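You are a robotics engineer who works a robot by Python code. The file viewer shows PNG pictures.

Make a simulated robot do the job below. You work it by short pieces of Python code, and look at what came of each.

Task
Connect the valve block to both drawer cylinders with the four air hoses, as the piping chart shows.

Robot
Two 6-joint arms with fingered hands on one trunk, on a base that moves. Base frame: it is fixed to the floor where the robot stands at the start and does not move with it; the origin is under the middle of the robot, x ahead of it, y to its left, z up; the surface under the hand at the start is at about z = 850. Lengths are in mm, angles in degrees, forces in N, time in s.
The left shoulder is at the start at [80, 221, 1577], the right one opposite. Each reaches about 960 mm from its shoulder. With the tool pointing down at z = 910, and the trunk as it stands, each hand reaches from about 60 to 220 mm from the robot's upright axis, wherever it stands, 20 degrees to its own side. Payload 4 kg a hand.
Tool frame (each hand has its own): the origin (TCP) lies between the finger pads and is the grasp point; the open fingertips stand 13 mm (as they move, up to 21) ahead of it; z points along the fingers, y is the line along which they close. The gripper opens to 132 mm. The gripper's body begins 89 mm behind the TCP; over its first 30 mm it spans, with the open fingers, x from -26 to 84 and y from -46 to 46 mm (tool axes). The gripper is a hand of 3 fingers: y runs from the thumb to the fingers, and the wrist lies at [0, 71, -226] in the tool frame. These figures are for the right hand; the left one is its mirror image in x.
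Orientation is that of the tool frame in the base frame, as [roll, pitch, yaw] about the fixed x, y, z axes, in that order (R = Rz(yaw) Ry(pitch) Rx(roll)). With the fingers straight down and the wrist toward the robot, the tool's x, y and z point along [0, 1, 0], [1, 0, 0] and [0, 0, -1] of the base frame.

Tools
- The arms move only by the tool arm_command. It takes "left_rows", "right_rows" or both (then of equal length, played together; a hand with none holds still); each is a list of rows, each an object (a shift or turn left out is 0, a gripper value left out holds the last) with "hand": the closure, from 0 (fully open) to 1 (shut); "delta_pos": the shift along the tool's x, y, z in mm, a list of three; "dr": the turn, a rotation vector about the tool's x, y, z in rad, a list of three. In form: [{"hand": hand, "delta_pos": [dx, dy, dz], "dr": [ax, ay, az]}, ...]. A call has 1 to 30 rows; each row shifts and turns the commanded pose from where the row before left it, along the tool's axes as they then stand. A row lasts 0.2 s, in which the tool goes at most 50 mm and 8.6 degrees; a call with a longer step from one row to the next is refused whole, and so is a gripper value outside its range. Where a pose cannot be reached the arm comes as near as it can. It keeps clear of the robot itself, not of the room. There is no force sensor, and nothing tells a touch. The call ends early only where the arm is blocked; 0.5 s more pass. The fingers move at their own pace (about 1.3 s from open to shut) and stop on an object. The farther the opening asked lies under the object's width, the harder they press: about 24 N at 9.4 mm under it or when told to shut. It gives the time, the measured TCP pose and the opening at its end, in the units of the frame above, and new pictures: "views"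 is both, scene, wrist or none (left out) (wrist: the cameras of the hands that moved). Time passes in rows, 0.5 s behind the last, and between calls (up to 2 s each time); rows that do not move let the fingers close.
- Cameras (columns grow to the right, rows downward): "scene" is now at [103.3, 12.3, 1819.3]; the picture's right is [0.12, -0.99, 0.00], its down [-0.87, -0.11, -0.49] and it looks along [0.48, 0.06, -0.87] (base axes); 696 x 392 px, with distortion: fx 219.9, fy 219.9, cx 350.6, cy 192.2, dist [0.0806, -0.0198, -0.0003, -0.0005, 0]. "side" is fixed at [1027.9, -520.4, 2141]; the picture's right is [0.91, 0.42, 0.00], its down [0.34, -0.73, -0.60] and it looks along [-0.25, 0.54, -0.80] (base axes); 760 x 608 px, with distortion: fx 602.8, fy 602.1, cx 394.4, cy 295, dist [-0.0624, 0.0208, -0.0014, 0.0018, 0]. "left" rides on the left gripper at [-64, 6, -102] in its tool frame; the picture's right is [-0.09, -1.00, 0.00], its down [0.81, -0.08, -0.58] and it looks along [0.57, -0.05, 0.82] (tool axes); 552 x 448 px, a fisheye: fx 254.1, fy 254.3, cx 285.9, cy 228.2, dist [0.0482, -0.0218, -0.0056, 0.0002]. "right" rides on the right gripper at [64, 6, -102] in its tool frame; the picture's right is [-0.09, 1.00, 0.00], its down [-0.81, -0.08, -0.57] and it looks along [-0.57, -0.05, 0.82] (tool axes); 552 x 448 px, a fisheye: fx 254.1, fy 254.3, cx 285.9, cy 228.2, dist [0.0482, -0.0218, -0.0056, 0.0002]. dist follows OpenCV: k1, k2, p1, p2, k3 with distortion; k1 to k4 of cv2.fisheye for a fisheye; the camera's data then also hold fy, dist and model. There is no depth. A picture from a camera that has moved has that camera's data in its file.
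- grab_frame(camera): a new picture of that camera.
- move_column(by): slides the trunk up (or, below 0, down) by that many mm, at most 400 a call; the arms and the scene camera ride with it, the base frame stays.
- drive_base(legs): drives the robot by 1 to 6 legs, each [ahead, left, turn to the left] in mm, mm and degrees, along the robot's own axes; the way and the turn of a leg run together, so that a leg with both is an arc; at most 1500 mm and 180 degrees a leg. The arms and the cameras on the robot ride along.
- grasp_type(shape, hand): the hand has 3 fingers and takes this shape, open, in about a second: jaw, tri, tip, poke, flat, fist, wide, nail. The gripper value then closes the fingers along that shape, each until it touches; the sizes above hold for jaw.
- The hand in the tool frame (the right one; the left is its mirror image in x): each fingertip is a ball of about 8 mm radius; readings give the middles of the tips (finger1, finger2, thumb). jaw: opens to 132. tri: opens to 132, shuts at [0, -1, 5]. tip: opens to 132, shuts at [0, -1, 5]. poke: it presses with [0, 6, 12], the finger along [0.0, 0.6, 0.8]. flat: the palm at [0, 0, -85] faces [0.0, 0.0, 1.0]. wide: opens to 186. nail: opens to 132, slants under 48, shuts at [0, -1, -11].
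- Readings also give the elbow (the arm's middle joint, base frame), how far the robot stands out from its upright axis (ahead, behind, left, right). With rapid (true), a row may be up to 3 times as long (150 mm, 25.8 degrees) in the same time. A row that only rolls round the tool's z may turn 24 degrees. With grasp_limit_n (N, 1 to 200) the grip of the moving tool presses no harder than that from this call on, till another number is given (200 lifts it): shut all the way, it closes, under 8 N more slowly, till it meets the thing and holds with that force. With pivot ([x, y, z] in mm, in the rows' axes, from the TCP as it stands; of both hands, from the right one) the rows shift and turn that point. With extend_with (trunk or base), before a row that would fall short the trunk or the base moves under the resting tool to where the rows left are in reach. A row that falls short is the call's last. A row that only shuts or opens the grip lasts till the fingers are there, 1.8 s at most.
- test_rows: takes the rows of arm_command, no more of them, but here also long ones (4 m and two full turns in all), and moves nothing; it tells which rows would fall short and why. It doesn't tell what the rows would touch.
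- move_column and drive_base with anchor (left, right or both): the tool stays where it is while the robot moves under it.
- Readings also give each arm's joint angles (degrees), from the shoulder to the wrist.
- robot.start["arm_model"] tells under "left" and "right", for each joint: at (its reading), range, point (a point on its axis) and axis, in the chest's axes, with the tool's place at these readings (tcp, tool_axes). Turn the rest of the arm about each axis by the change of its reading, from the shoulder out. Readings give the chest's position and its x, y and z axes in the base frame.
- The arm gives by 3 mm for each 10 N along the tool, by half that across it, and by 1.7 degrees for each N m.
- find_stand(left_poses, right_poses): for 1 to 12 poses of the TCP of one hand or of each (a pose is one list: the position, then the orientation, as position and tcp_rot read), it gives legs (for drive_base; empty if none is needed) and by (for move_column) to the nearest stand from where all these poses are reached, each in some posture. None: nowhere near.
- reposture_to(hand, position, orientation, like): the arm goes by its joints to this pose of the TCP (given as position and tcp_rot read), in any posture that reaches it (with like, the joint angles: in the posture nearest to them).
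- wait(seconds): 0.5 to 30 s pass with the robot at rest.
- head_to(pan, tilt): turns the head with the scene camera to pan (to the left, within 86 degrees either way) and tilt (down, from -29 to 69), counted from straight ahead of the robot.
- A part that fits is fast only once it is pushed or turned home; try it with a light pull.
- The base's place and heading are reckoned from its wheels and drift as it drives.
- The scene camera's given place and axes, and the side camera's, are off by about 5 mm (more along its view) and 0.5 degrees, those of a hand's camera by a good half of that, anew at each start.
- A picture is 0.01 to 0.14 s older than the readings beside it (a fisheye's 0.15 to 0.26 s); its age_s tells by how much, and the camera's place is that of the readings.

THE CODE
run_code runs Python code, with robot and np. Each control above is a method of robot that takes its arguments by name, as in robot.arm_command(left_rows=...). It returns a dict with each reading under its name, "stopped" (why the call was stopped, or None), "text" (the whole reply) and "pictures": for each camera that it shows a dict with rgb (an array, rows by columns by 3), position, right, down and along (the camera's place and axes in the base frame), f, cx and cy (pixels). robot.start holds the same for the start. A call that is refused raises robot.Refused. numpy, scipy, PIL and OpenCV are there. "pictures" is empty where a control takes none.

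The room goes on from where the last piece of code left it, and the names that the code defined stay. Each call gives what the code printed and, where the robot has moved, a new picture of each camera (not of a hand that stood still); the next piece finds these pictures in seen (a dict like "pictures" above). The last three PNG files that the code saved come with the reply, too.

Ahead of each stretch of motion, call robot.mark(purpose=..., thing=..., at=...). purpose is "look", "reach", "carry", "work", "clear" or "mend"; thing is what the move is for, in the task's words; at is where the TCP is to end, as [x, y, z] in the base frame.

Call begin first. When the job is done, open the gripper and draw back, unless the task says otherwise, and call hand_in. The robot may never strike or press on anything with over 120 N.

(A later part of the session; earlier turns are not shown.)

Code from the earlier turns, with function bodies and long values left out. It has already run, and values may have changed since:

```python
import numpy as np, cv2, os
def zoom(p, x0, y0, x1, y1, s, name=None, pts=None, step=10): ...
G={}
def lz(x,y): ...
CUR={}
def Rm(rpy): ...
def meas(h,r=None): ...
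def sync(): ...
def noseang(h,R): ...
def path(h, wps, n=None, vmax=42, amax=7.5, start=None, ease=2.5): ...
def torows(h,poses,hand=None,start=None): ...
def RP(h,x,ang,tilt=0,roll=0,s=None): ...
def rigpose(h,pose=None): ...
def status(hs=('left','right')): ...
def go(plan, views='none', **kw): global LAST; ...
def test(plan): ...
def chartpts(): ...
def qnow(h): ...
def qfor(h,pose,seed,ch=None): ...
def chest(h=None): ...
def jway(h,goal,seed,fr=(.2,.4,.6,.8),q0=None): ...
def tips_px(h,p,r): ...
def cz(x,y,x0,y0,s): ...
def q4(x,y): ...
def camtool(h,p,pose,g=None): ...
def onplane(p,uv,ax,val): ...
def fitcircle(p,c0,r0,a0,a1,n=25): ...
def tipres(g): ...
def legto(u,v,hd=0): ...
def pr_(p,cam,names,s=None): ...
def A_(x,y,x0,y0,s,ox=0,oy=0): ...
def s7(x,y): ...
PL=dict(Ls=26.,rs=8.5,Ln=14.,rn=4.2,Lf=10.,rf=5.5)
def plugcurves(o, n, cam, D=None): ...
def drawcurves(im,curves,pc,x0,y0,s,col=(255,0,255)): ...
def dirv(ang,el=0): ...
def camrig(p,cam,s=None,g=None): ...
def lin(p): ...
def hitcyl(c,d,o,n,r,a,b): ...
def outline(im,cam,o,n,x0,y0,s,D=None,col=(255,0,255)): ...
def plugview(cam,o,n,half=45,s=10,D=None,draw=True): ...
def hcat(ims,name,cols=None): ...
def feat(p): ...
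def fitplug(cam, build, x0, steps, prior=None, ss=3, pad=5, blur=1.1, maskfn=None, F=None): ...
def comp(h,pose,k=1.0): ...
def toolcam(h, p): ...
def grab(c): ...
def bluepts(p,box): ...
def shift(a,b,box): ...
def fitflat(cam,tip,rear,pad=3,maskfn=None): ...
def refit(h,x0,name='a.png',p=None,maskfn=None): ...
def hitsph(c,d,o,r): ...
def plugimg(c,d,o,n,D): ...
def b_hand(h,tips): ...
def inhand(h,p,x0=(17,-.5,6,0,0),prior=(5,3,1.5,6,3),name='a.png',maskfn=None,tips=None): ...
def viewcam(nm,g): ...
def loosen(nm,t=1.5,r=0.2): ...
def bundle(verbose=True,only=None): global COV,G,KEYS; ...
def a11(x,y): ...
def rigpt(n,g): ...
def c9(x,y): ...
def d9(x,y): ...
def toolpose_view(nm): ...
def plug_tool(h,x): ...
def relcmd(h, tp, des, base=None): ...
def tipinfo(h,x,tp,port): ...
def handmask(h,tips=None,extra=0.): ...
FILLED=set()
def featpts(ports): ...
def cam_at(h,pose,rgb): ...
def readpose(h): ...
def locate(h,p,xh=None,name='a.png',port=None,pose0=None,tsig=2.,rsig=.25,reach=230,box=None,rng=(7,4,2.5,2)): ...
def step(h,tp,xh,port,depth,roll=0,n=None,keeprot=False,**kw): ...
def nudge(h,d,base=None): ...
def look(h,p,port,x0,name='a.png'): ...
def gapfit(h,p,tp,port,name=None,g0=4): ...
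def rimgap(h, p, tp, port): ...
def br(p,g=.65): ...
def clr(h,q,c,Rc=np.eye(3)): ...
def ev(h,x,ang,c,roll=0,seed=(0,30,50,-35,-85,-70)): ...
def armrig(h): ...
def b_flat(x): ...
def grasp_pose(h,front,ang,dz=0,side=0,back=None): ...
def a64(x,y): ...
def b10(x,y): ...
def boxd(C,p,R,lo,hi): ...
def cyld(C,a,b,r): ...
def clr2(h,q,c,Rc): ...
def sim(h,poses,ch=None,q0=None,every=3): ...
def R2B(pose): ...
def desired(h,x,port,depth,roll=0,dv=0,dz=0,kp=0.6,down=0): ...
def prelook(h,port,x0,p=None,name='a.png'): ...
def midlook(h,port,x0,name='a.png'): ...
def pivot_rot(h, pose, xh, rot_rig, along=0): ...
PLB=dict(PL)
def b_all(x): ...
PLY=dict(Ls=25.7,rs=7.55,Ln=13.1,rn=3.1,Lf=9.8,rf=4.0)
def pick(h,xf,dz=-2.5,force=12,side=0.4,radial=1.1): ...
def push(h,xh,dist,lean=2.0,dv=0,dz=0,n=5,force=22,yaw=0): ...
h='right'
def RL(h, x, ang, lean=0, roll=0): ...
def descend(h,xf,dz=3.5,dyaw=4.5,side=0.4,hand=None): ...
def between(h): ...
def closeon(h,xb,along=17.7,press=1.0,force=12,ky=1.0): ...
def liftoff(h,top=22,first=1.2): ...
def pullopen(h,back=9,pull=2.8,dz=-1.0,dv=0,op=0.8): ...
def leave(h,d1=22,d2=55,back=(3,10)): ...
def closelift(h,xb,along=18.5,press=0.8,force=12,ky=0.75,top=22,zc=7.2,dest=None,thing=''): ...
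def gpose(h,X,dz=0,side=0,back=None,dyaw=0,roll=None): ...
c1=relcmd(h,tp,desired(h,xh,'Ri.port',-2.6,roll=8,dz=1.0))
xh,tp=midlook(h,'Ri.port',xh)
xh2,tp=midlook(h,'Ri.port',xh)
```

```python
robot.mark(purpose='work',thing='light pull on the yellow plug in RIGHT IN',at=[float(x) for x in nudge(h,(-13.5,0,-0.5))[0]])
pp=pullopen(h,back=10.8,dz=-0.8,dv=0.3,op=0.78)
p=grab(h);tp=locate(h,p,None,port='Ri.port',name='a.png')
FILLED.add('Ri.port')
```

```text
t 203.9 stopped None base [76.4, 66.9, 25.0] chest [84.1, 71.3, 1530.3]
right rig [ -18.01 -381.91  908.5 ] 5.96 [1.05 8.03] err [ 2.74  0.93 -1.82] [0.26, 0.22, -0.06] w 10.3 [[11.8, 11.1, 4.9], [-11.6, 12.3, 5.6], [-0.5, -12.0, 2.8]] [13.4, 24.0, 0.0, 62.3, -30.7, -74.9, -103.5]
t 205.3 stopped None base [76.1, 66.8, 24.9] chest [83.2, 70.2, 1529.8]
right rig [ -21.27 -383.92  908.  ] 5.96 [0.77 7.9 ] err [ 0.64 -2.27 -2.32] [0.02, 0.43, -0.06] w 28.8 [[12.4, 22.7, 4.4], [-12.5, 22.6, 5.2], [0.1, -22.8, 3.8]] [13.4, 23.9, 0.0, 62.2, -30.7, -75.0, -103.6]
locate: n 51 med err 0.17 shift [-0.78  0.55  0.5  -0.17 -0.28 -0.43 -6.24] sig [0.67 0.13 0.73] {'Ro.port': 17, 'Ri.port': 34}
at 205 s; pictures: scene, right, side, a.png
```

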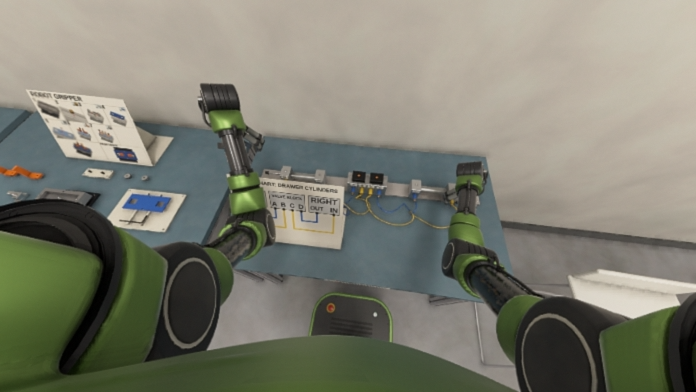

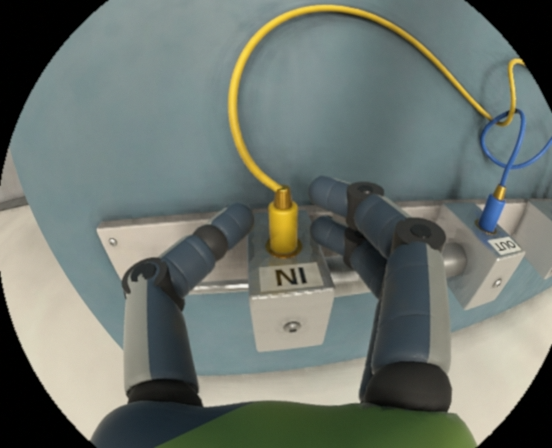

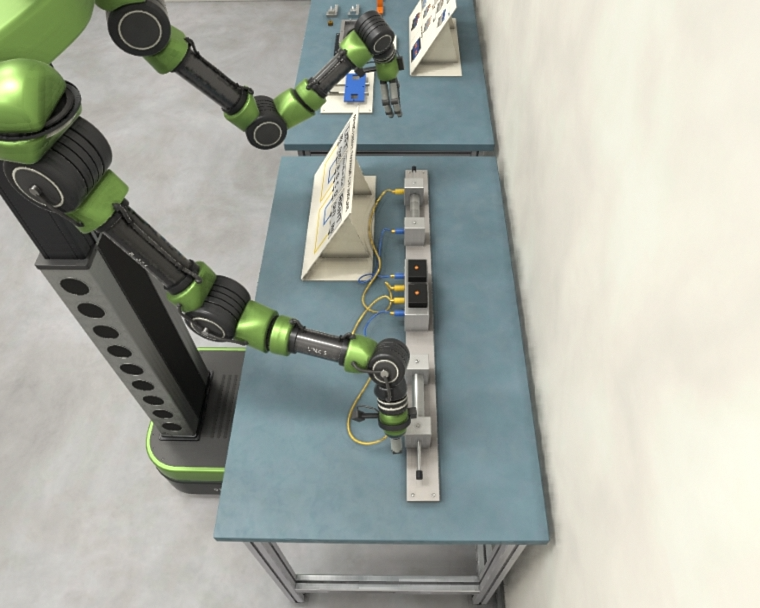

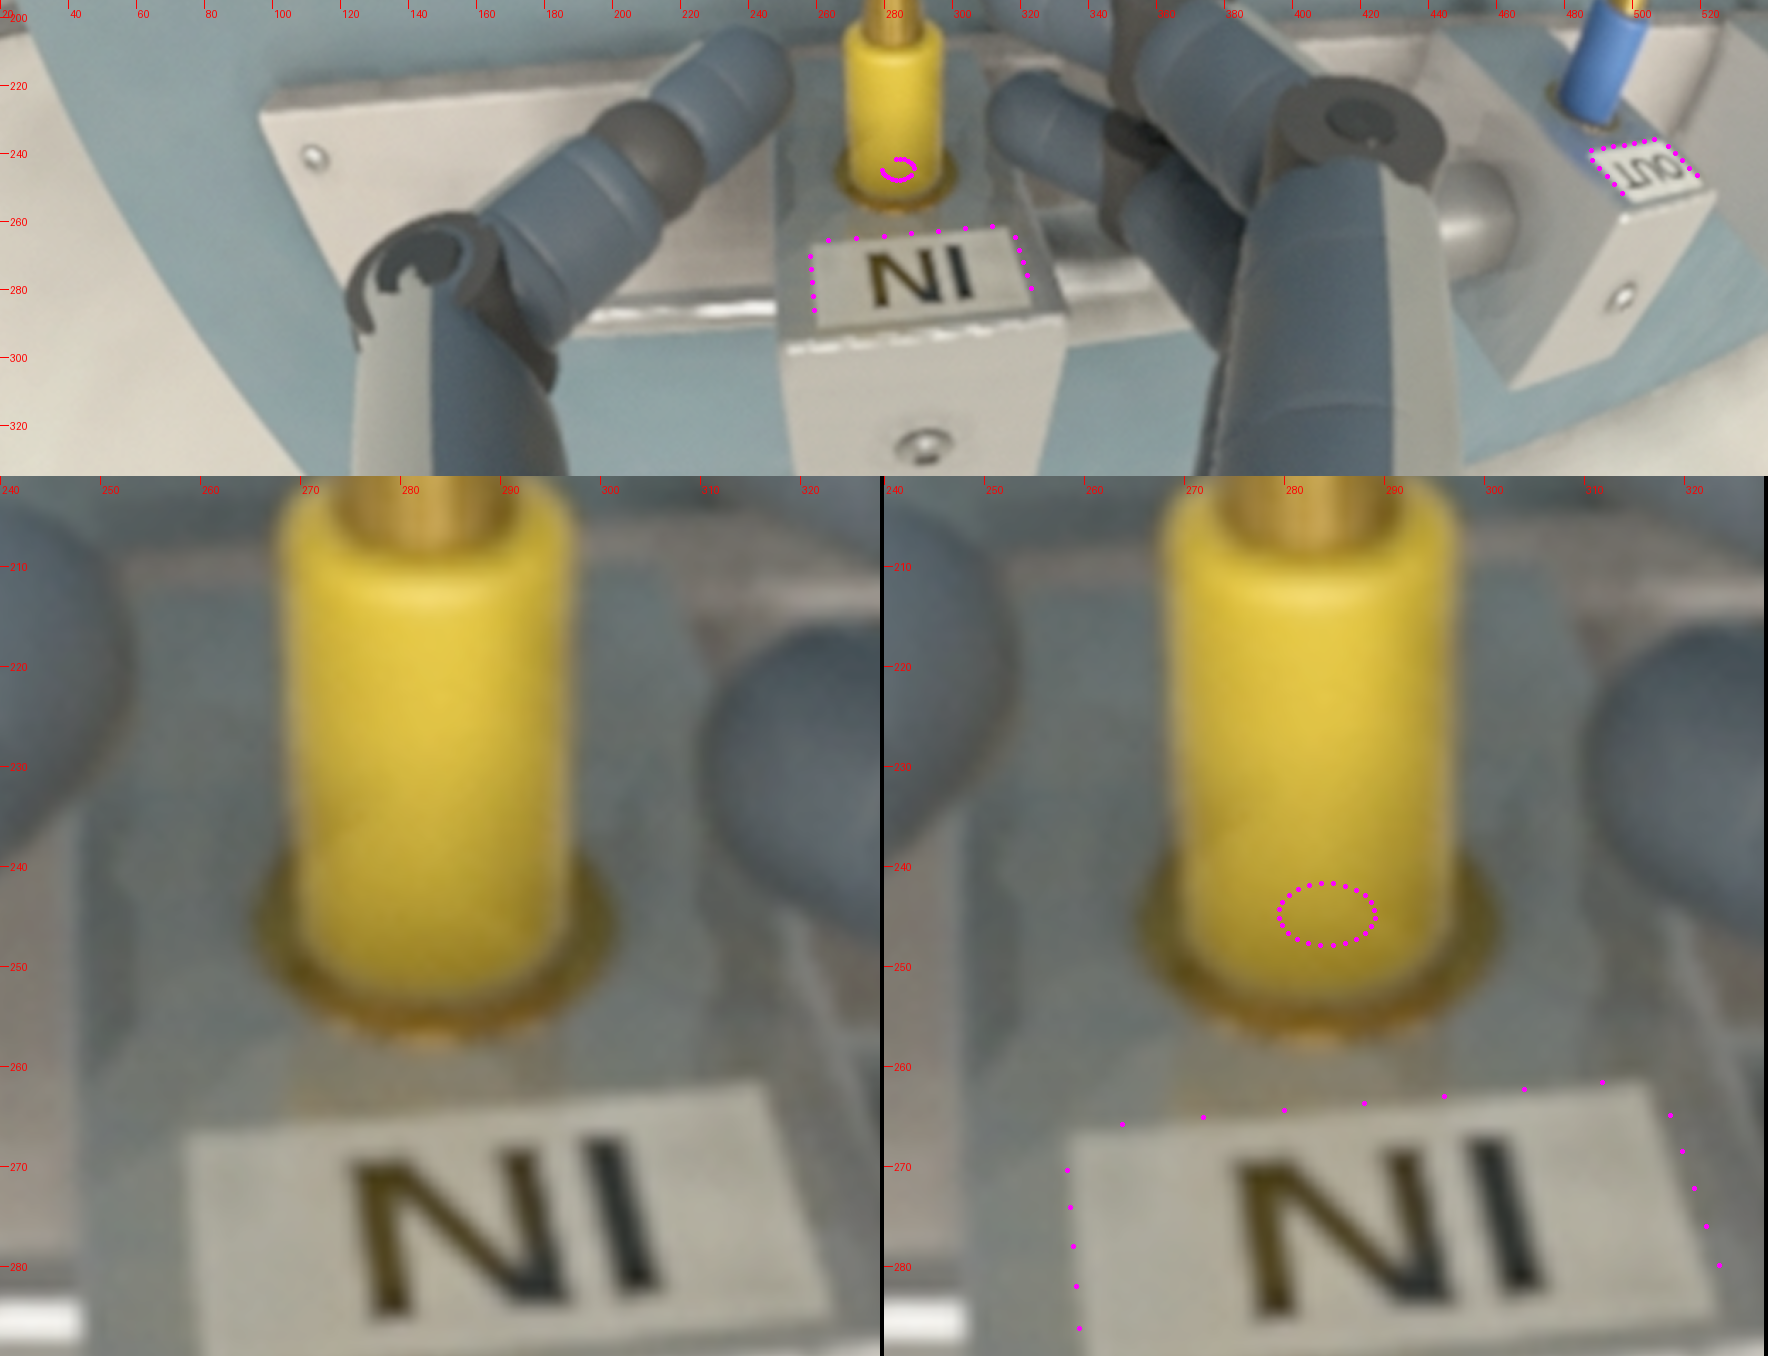

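```python
end=RP(h,(-190,-410,1080),12,0,6)
w=leave(h,d1=24,d2=60)+[end]
pl=path(h,w,vmax=40,ease=2.5);n=len(pl);print(n);sim(h,pl,every=3)
r=robot.test_rows(right_rows=torows(h,pl));print(r['text'][:40])
if r['text'].startswith('every row'):
    robot.mark(purpose='clear',thing='air hoses, valve block and drawer cylinders',at=[float(x) for x in end[0]])
    hv=[0.78,0.78,0.6]+list(np.linspace(0.45,0,n-3))
    go({h:(pl,hv),'left':([CUR['left']]*n,list(np.linspace(0.7,0,n)))},grasp_limit_n=200)
ps=grab('side');zoom(ps,320,160,460,480,4.6,step=20).rotate(-90,expand=True).save('a.png')
pr=grab('right');zoom(pr,0,0,552,300,3.2,step=50).save('b.png')
pl_=grab('left');zoom(pl_,0,0,420,200,4.2,step=50).save('c.png')
```

```text
9
0 [ -22. -383.  921.] [  13.   23.   66.  -31.  -77. -105.] err 0.0 chart elb 342
3 [ -59. -398. 1013.] [  16.   18.   88.  -30.  -91. -118.] err 0.0 chart elb 359
6 [-154. -408. 1071.] [  20.    8.  112.  -29. -100. -131.] err 0.0 chart elb 386
8 [-190. -410. 1080.] [  22.    4.  119.  -28. -101. -135.] err 0.0 chart elb 396
every row is in reach
right fingertips a
t 208.3 stopped None base [76.2, 66.8, 24.9] chest [83.4, 71.3, 1529.3]
right rig [-188.22 -410.84 1077.7 ] 11.86 [-1.56  5.99] err [ 1.96 -0.01 -2.3 ] [-0.02, 0.36, -0.14] w 131.7 [[12.2, 73.8, 5.7], [-11.7, 73.7, 4.9], [-0.5, -75.0, 3.8]] [22.5, 4.4, 0.0, 118.1, -28.0, -100.6, -135.0]
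left rig [ -26.56  422.53 1159.3 ] -5.04 [ 10.57 -11.32] err [-0.4  0.7 -1.5] [0.06, 0.13, 0.02] w 132.0 [[-12.3, 73.8, 5.3], [11.5, 73.9, 4.5], [0.0, -74.9, 3.7]] [20.9, 27.3, 0.0, 100.0, -22.0, -102.3, -122.4]
at 208 s; pictures: scene, right, left, side, a.png, b.png, c.png
```

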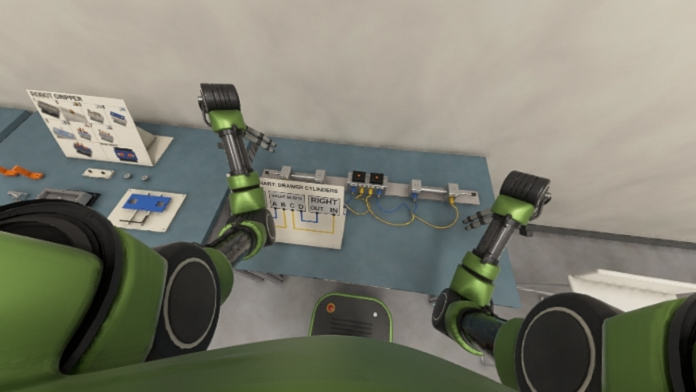

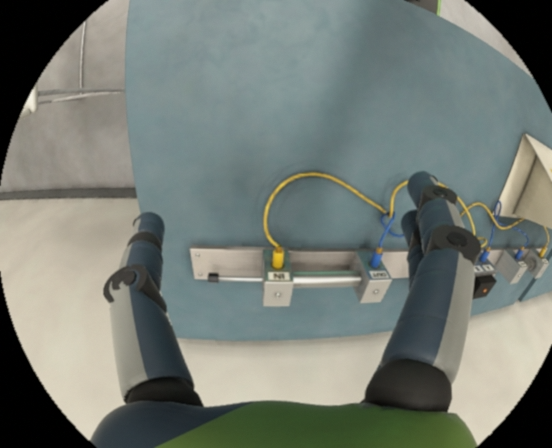

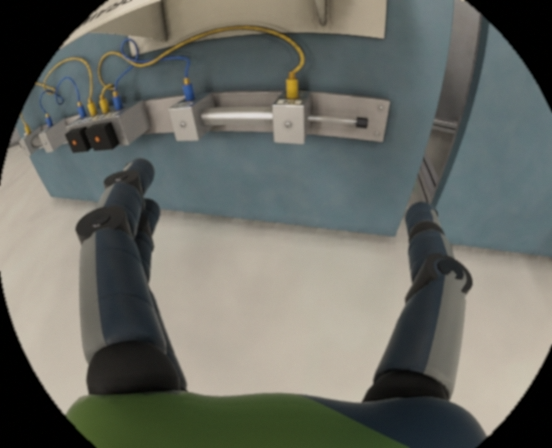

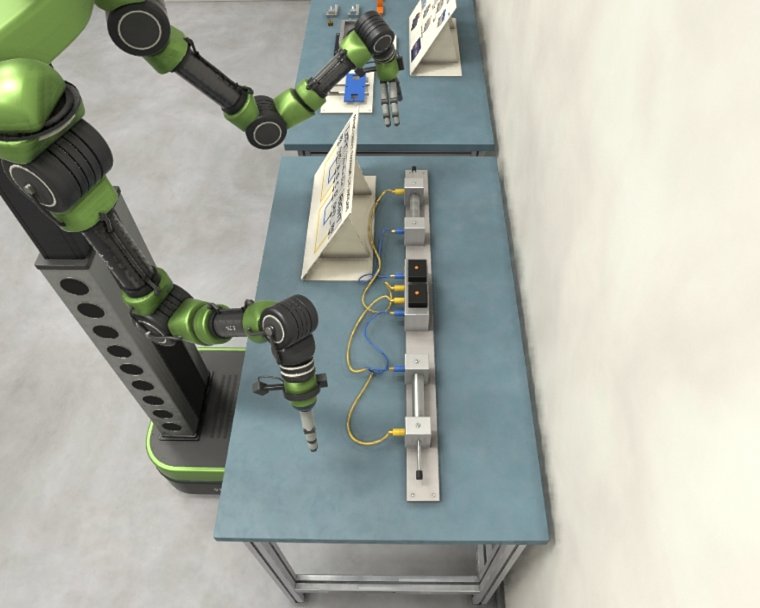

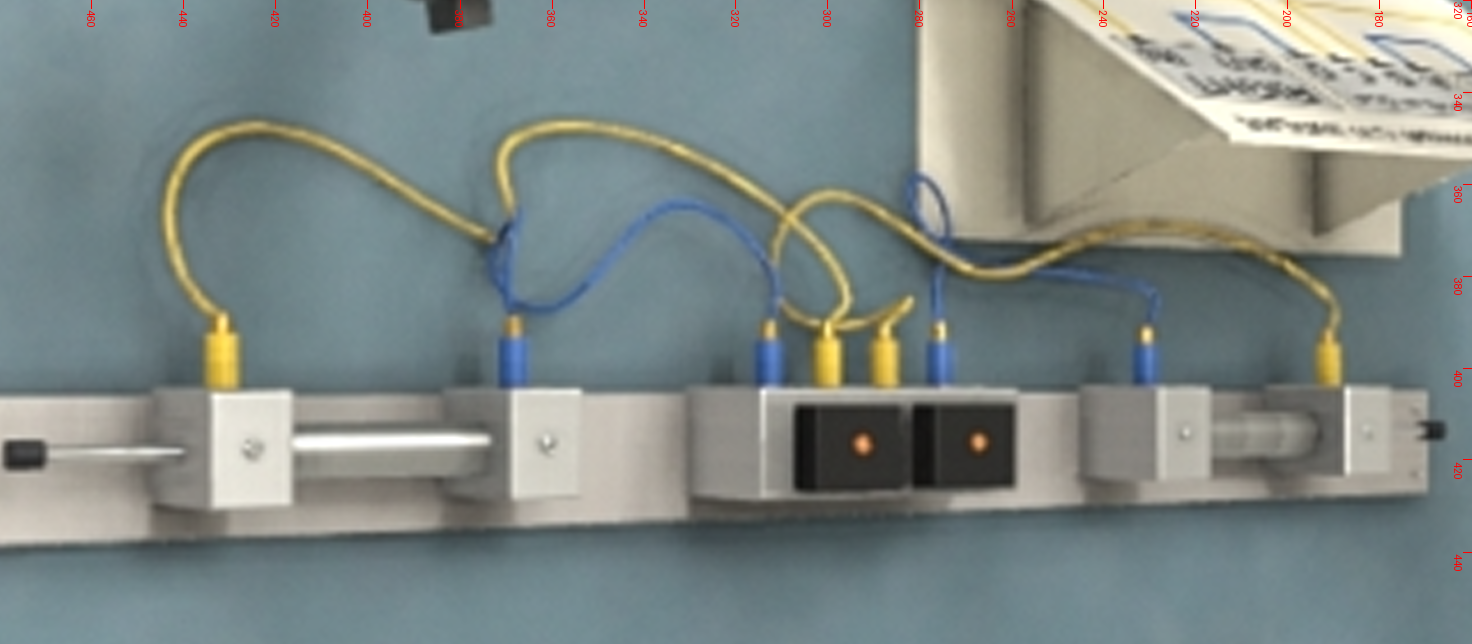

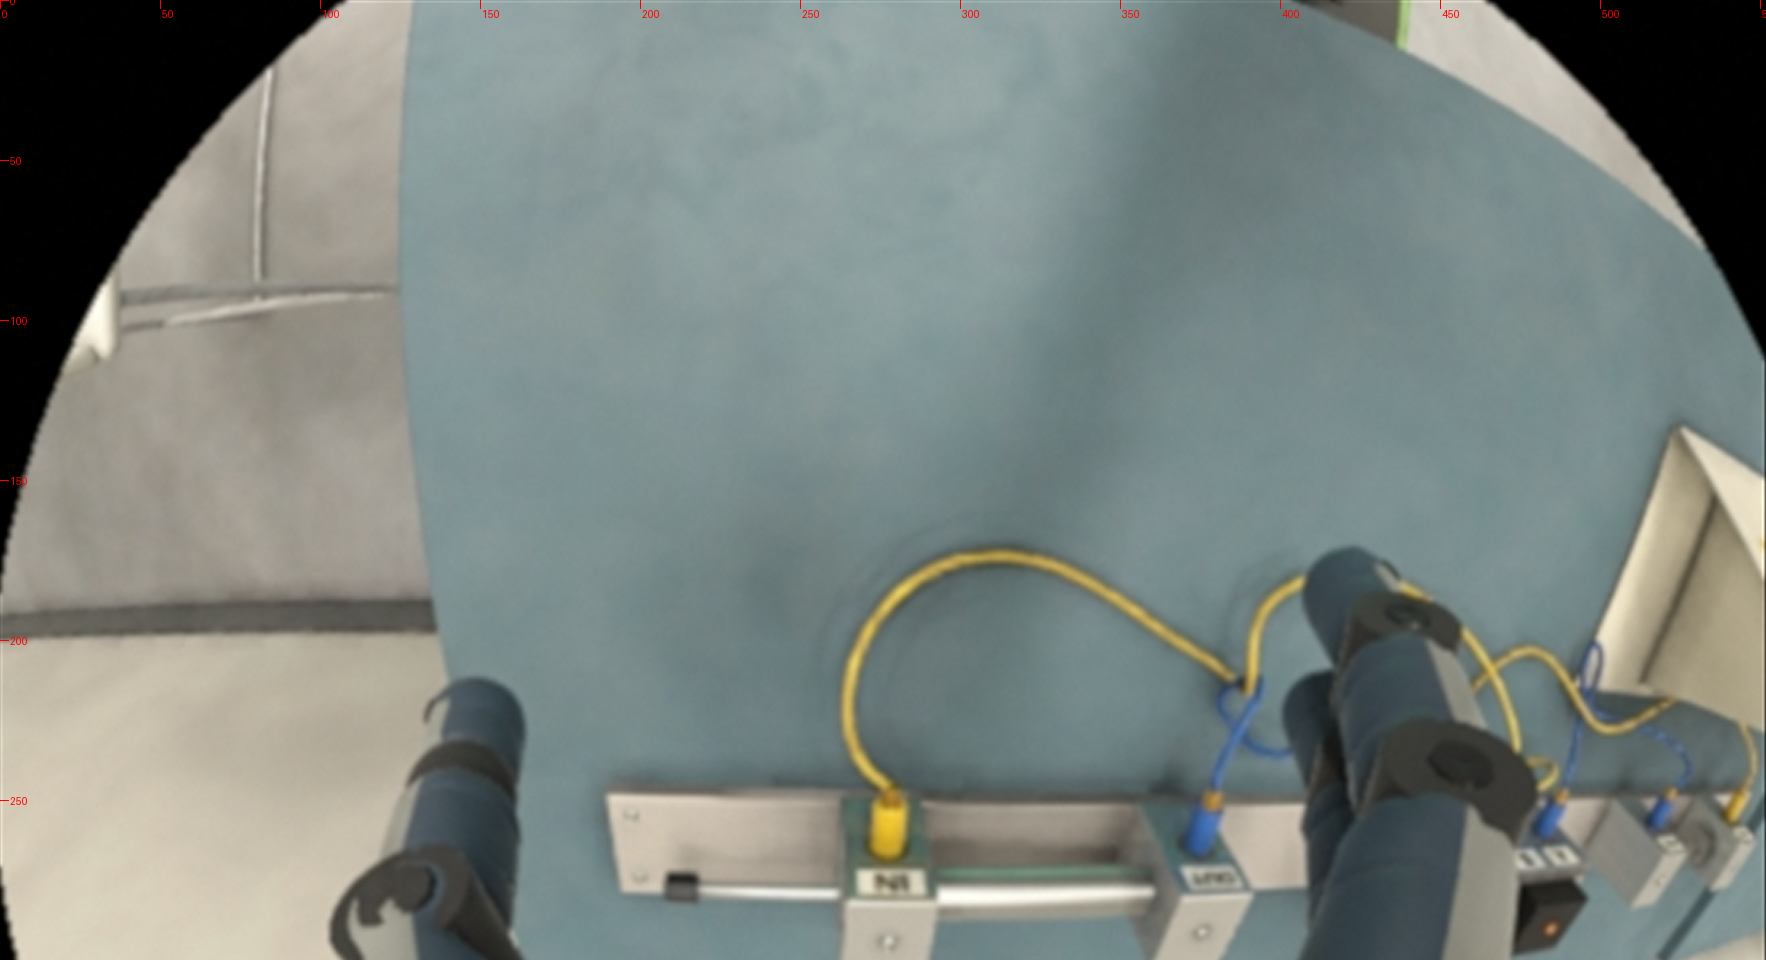

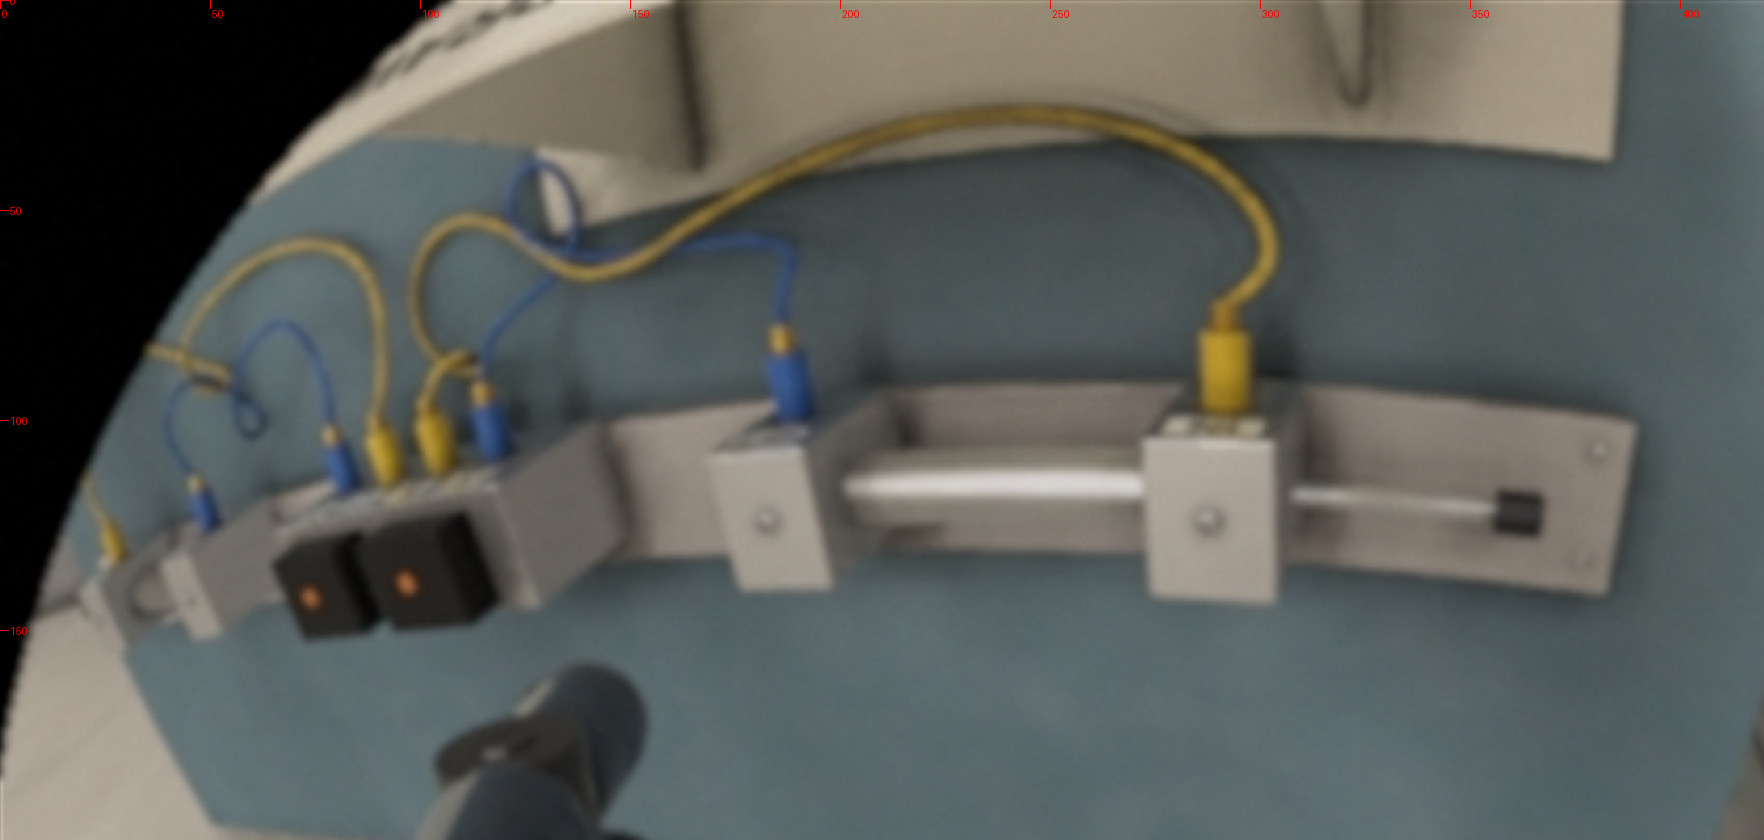

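```python
pcs=[grab('scene') for _ in range(4)];pc=dict(pcs[0],rgb=np.mean([np.asarray(q['rgb'],float) for q in pcs],0).astype(np.uint8))
zoom(pc,250,160,490,260,7.5,step=20).save('a.png')
pss=[grab('side') for _ in range(4)];ps=dict(pss[0],rgb=np.mean([np.asarray(q['rgb'],float) for q in pss],0).astype(np.uint8));cs=camrig(ps,'side',0)
ims=[]
for k,col in(('Li.port',PLY),('Lo.port',PLB),('A',PLB),('B',PLY),('C',PLY),('D',PLB),('Ro.port',PLB),('Ri.port',PLY)):
    PL.update(col);c0=rigpt(k,G)
    def b(x): return c0+[-x[0],x[1],0],dirv(0),dict(PL,Ln=0.01)
    x,sg=fitplug(cs,b,[1,0],[.3,.3],prior=[10,3],pad=3);print(k,'gap %.1f dv %.1f'%tuple(x),np.round(sg,2))
    ims.append(plugview(cs,*b([0,0])[:2],half=14,s=8,D=b([0,0])[2]))
hcat(ims,'b.png')
```

```text
Li.port gap 1.0 dv -0.4 [9.99 0.23]
Lo.port gap 0.3 dv 0.4 [0.45 0.27]
A gap 0.3 dv 0.1 [0.2  0.21]
B gap 0.9 dv 0.0 [0.4  0.25]
C gap 1.7 dv 0.2 [0.62 0.32]
D gap 0.6 dv 0.5 [0.33 0.18]
Ro.port gap 0.5 dv 0.2 [0.15 0.17]
Ri.port gap 0.3 dv -0.6 [0.28 0.15]
at 208 s; pictures: a.png, b.png
```

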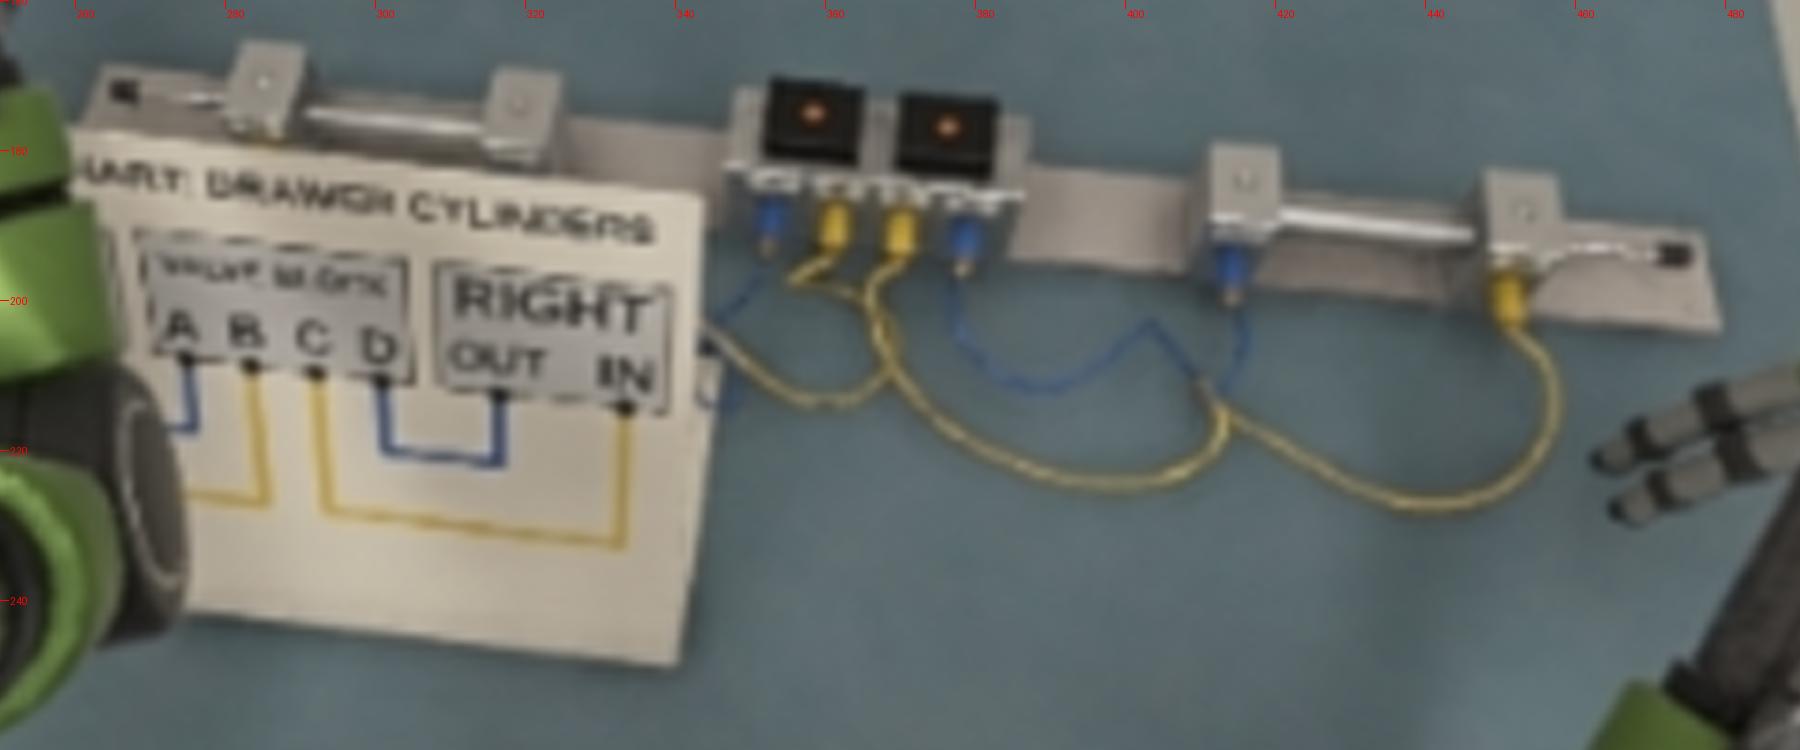

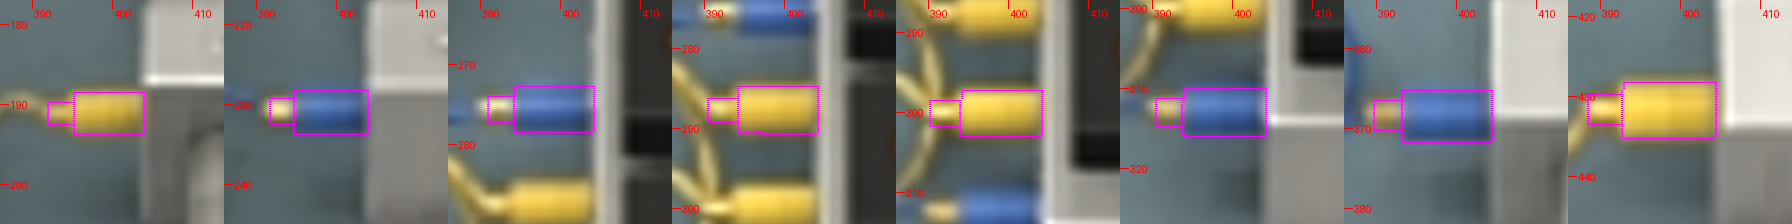

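Request:
hand_in()

```text
Handed in.
```

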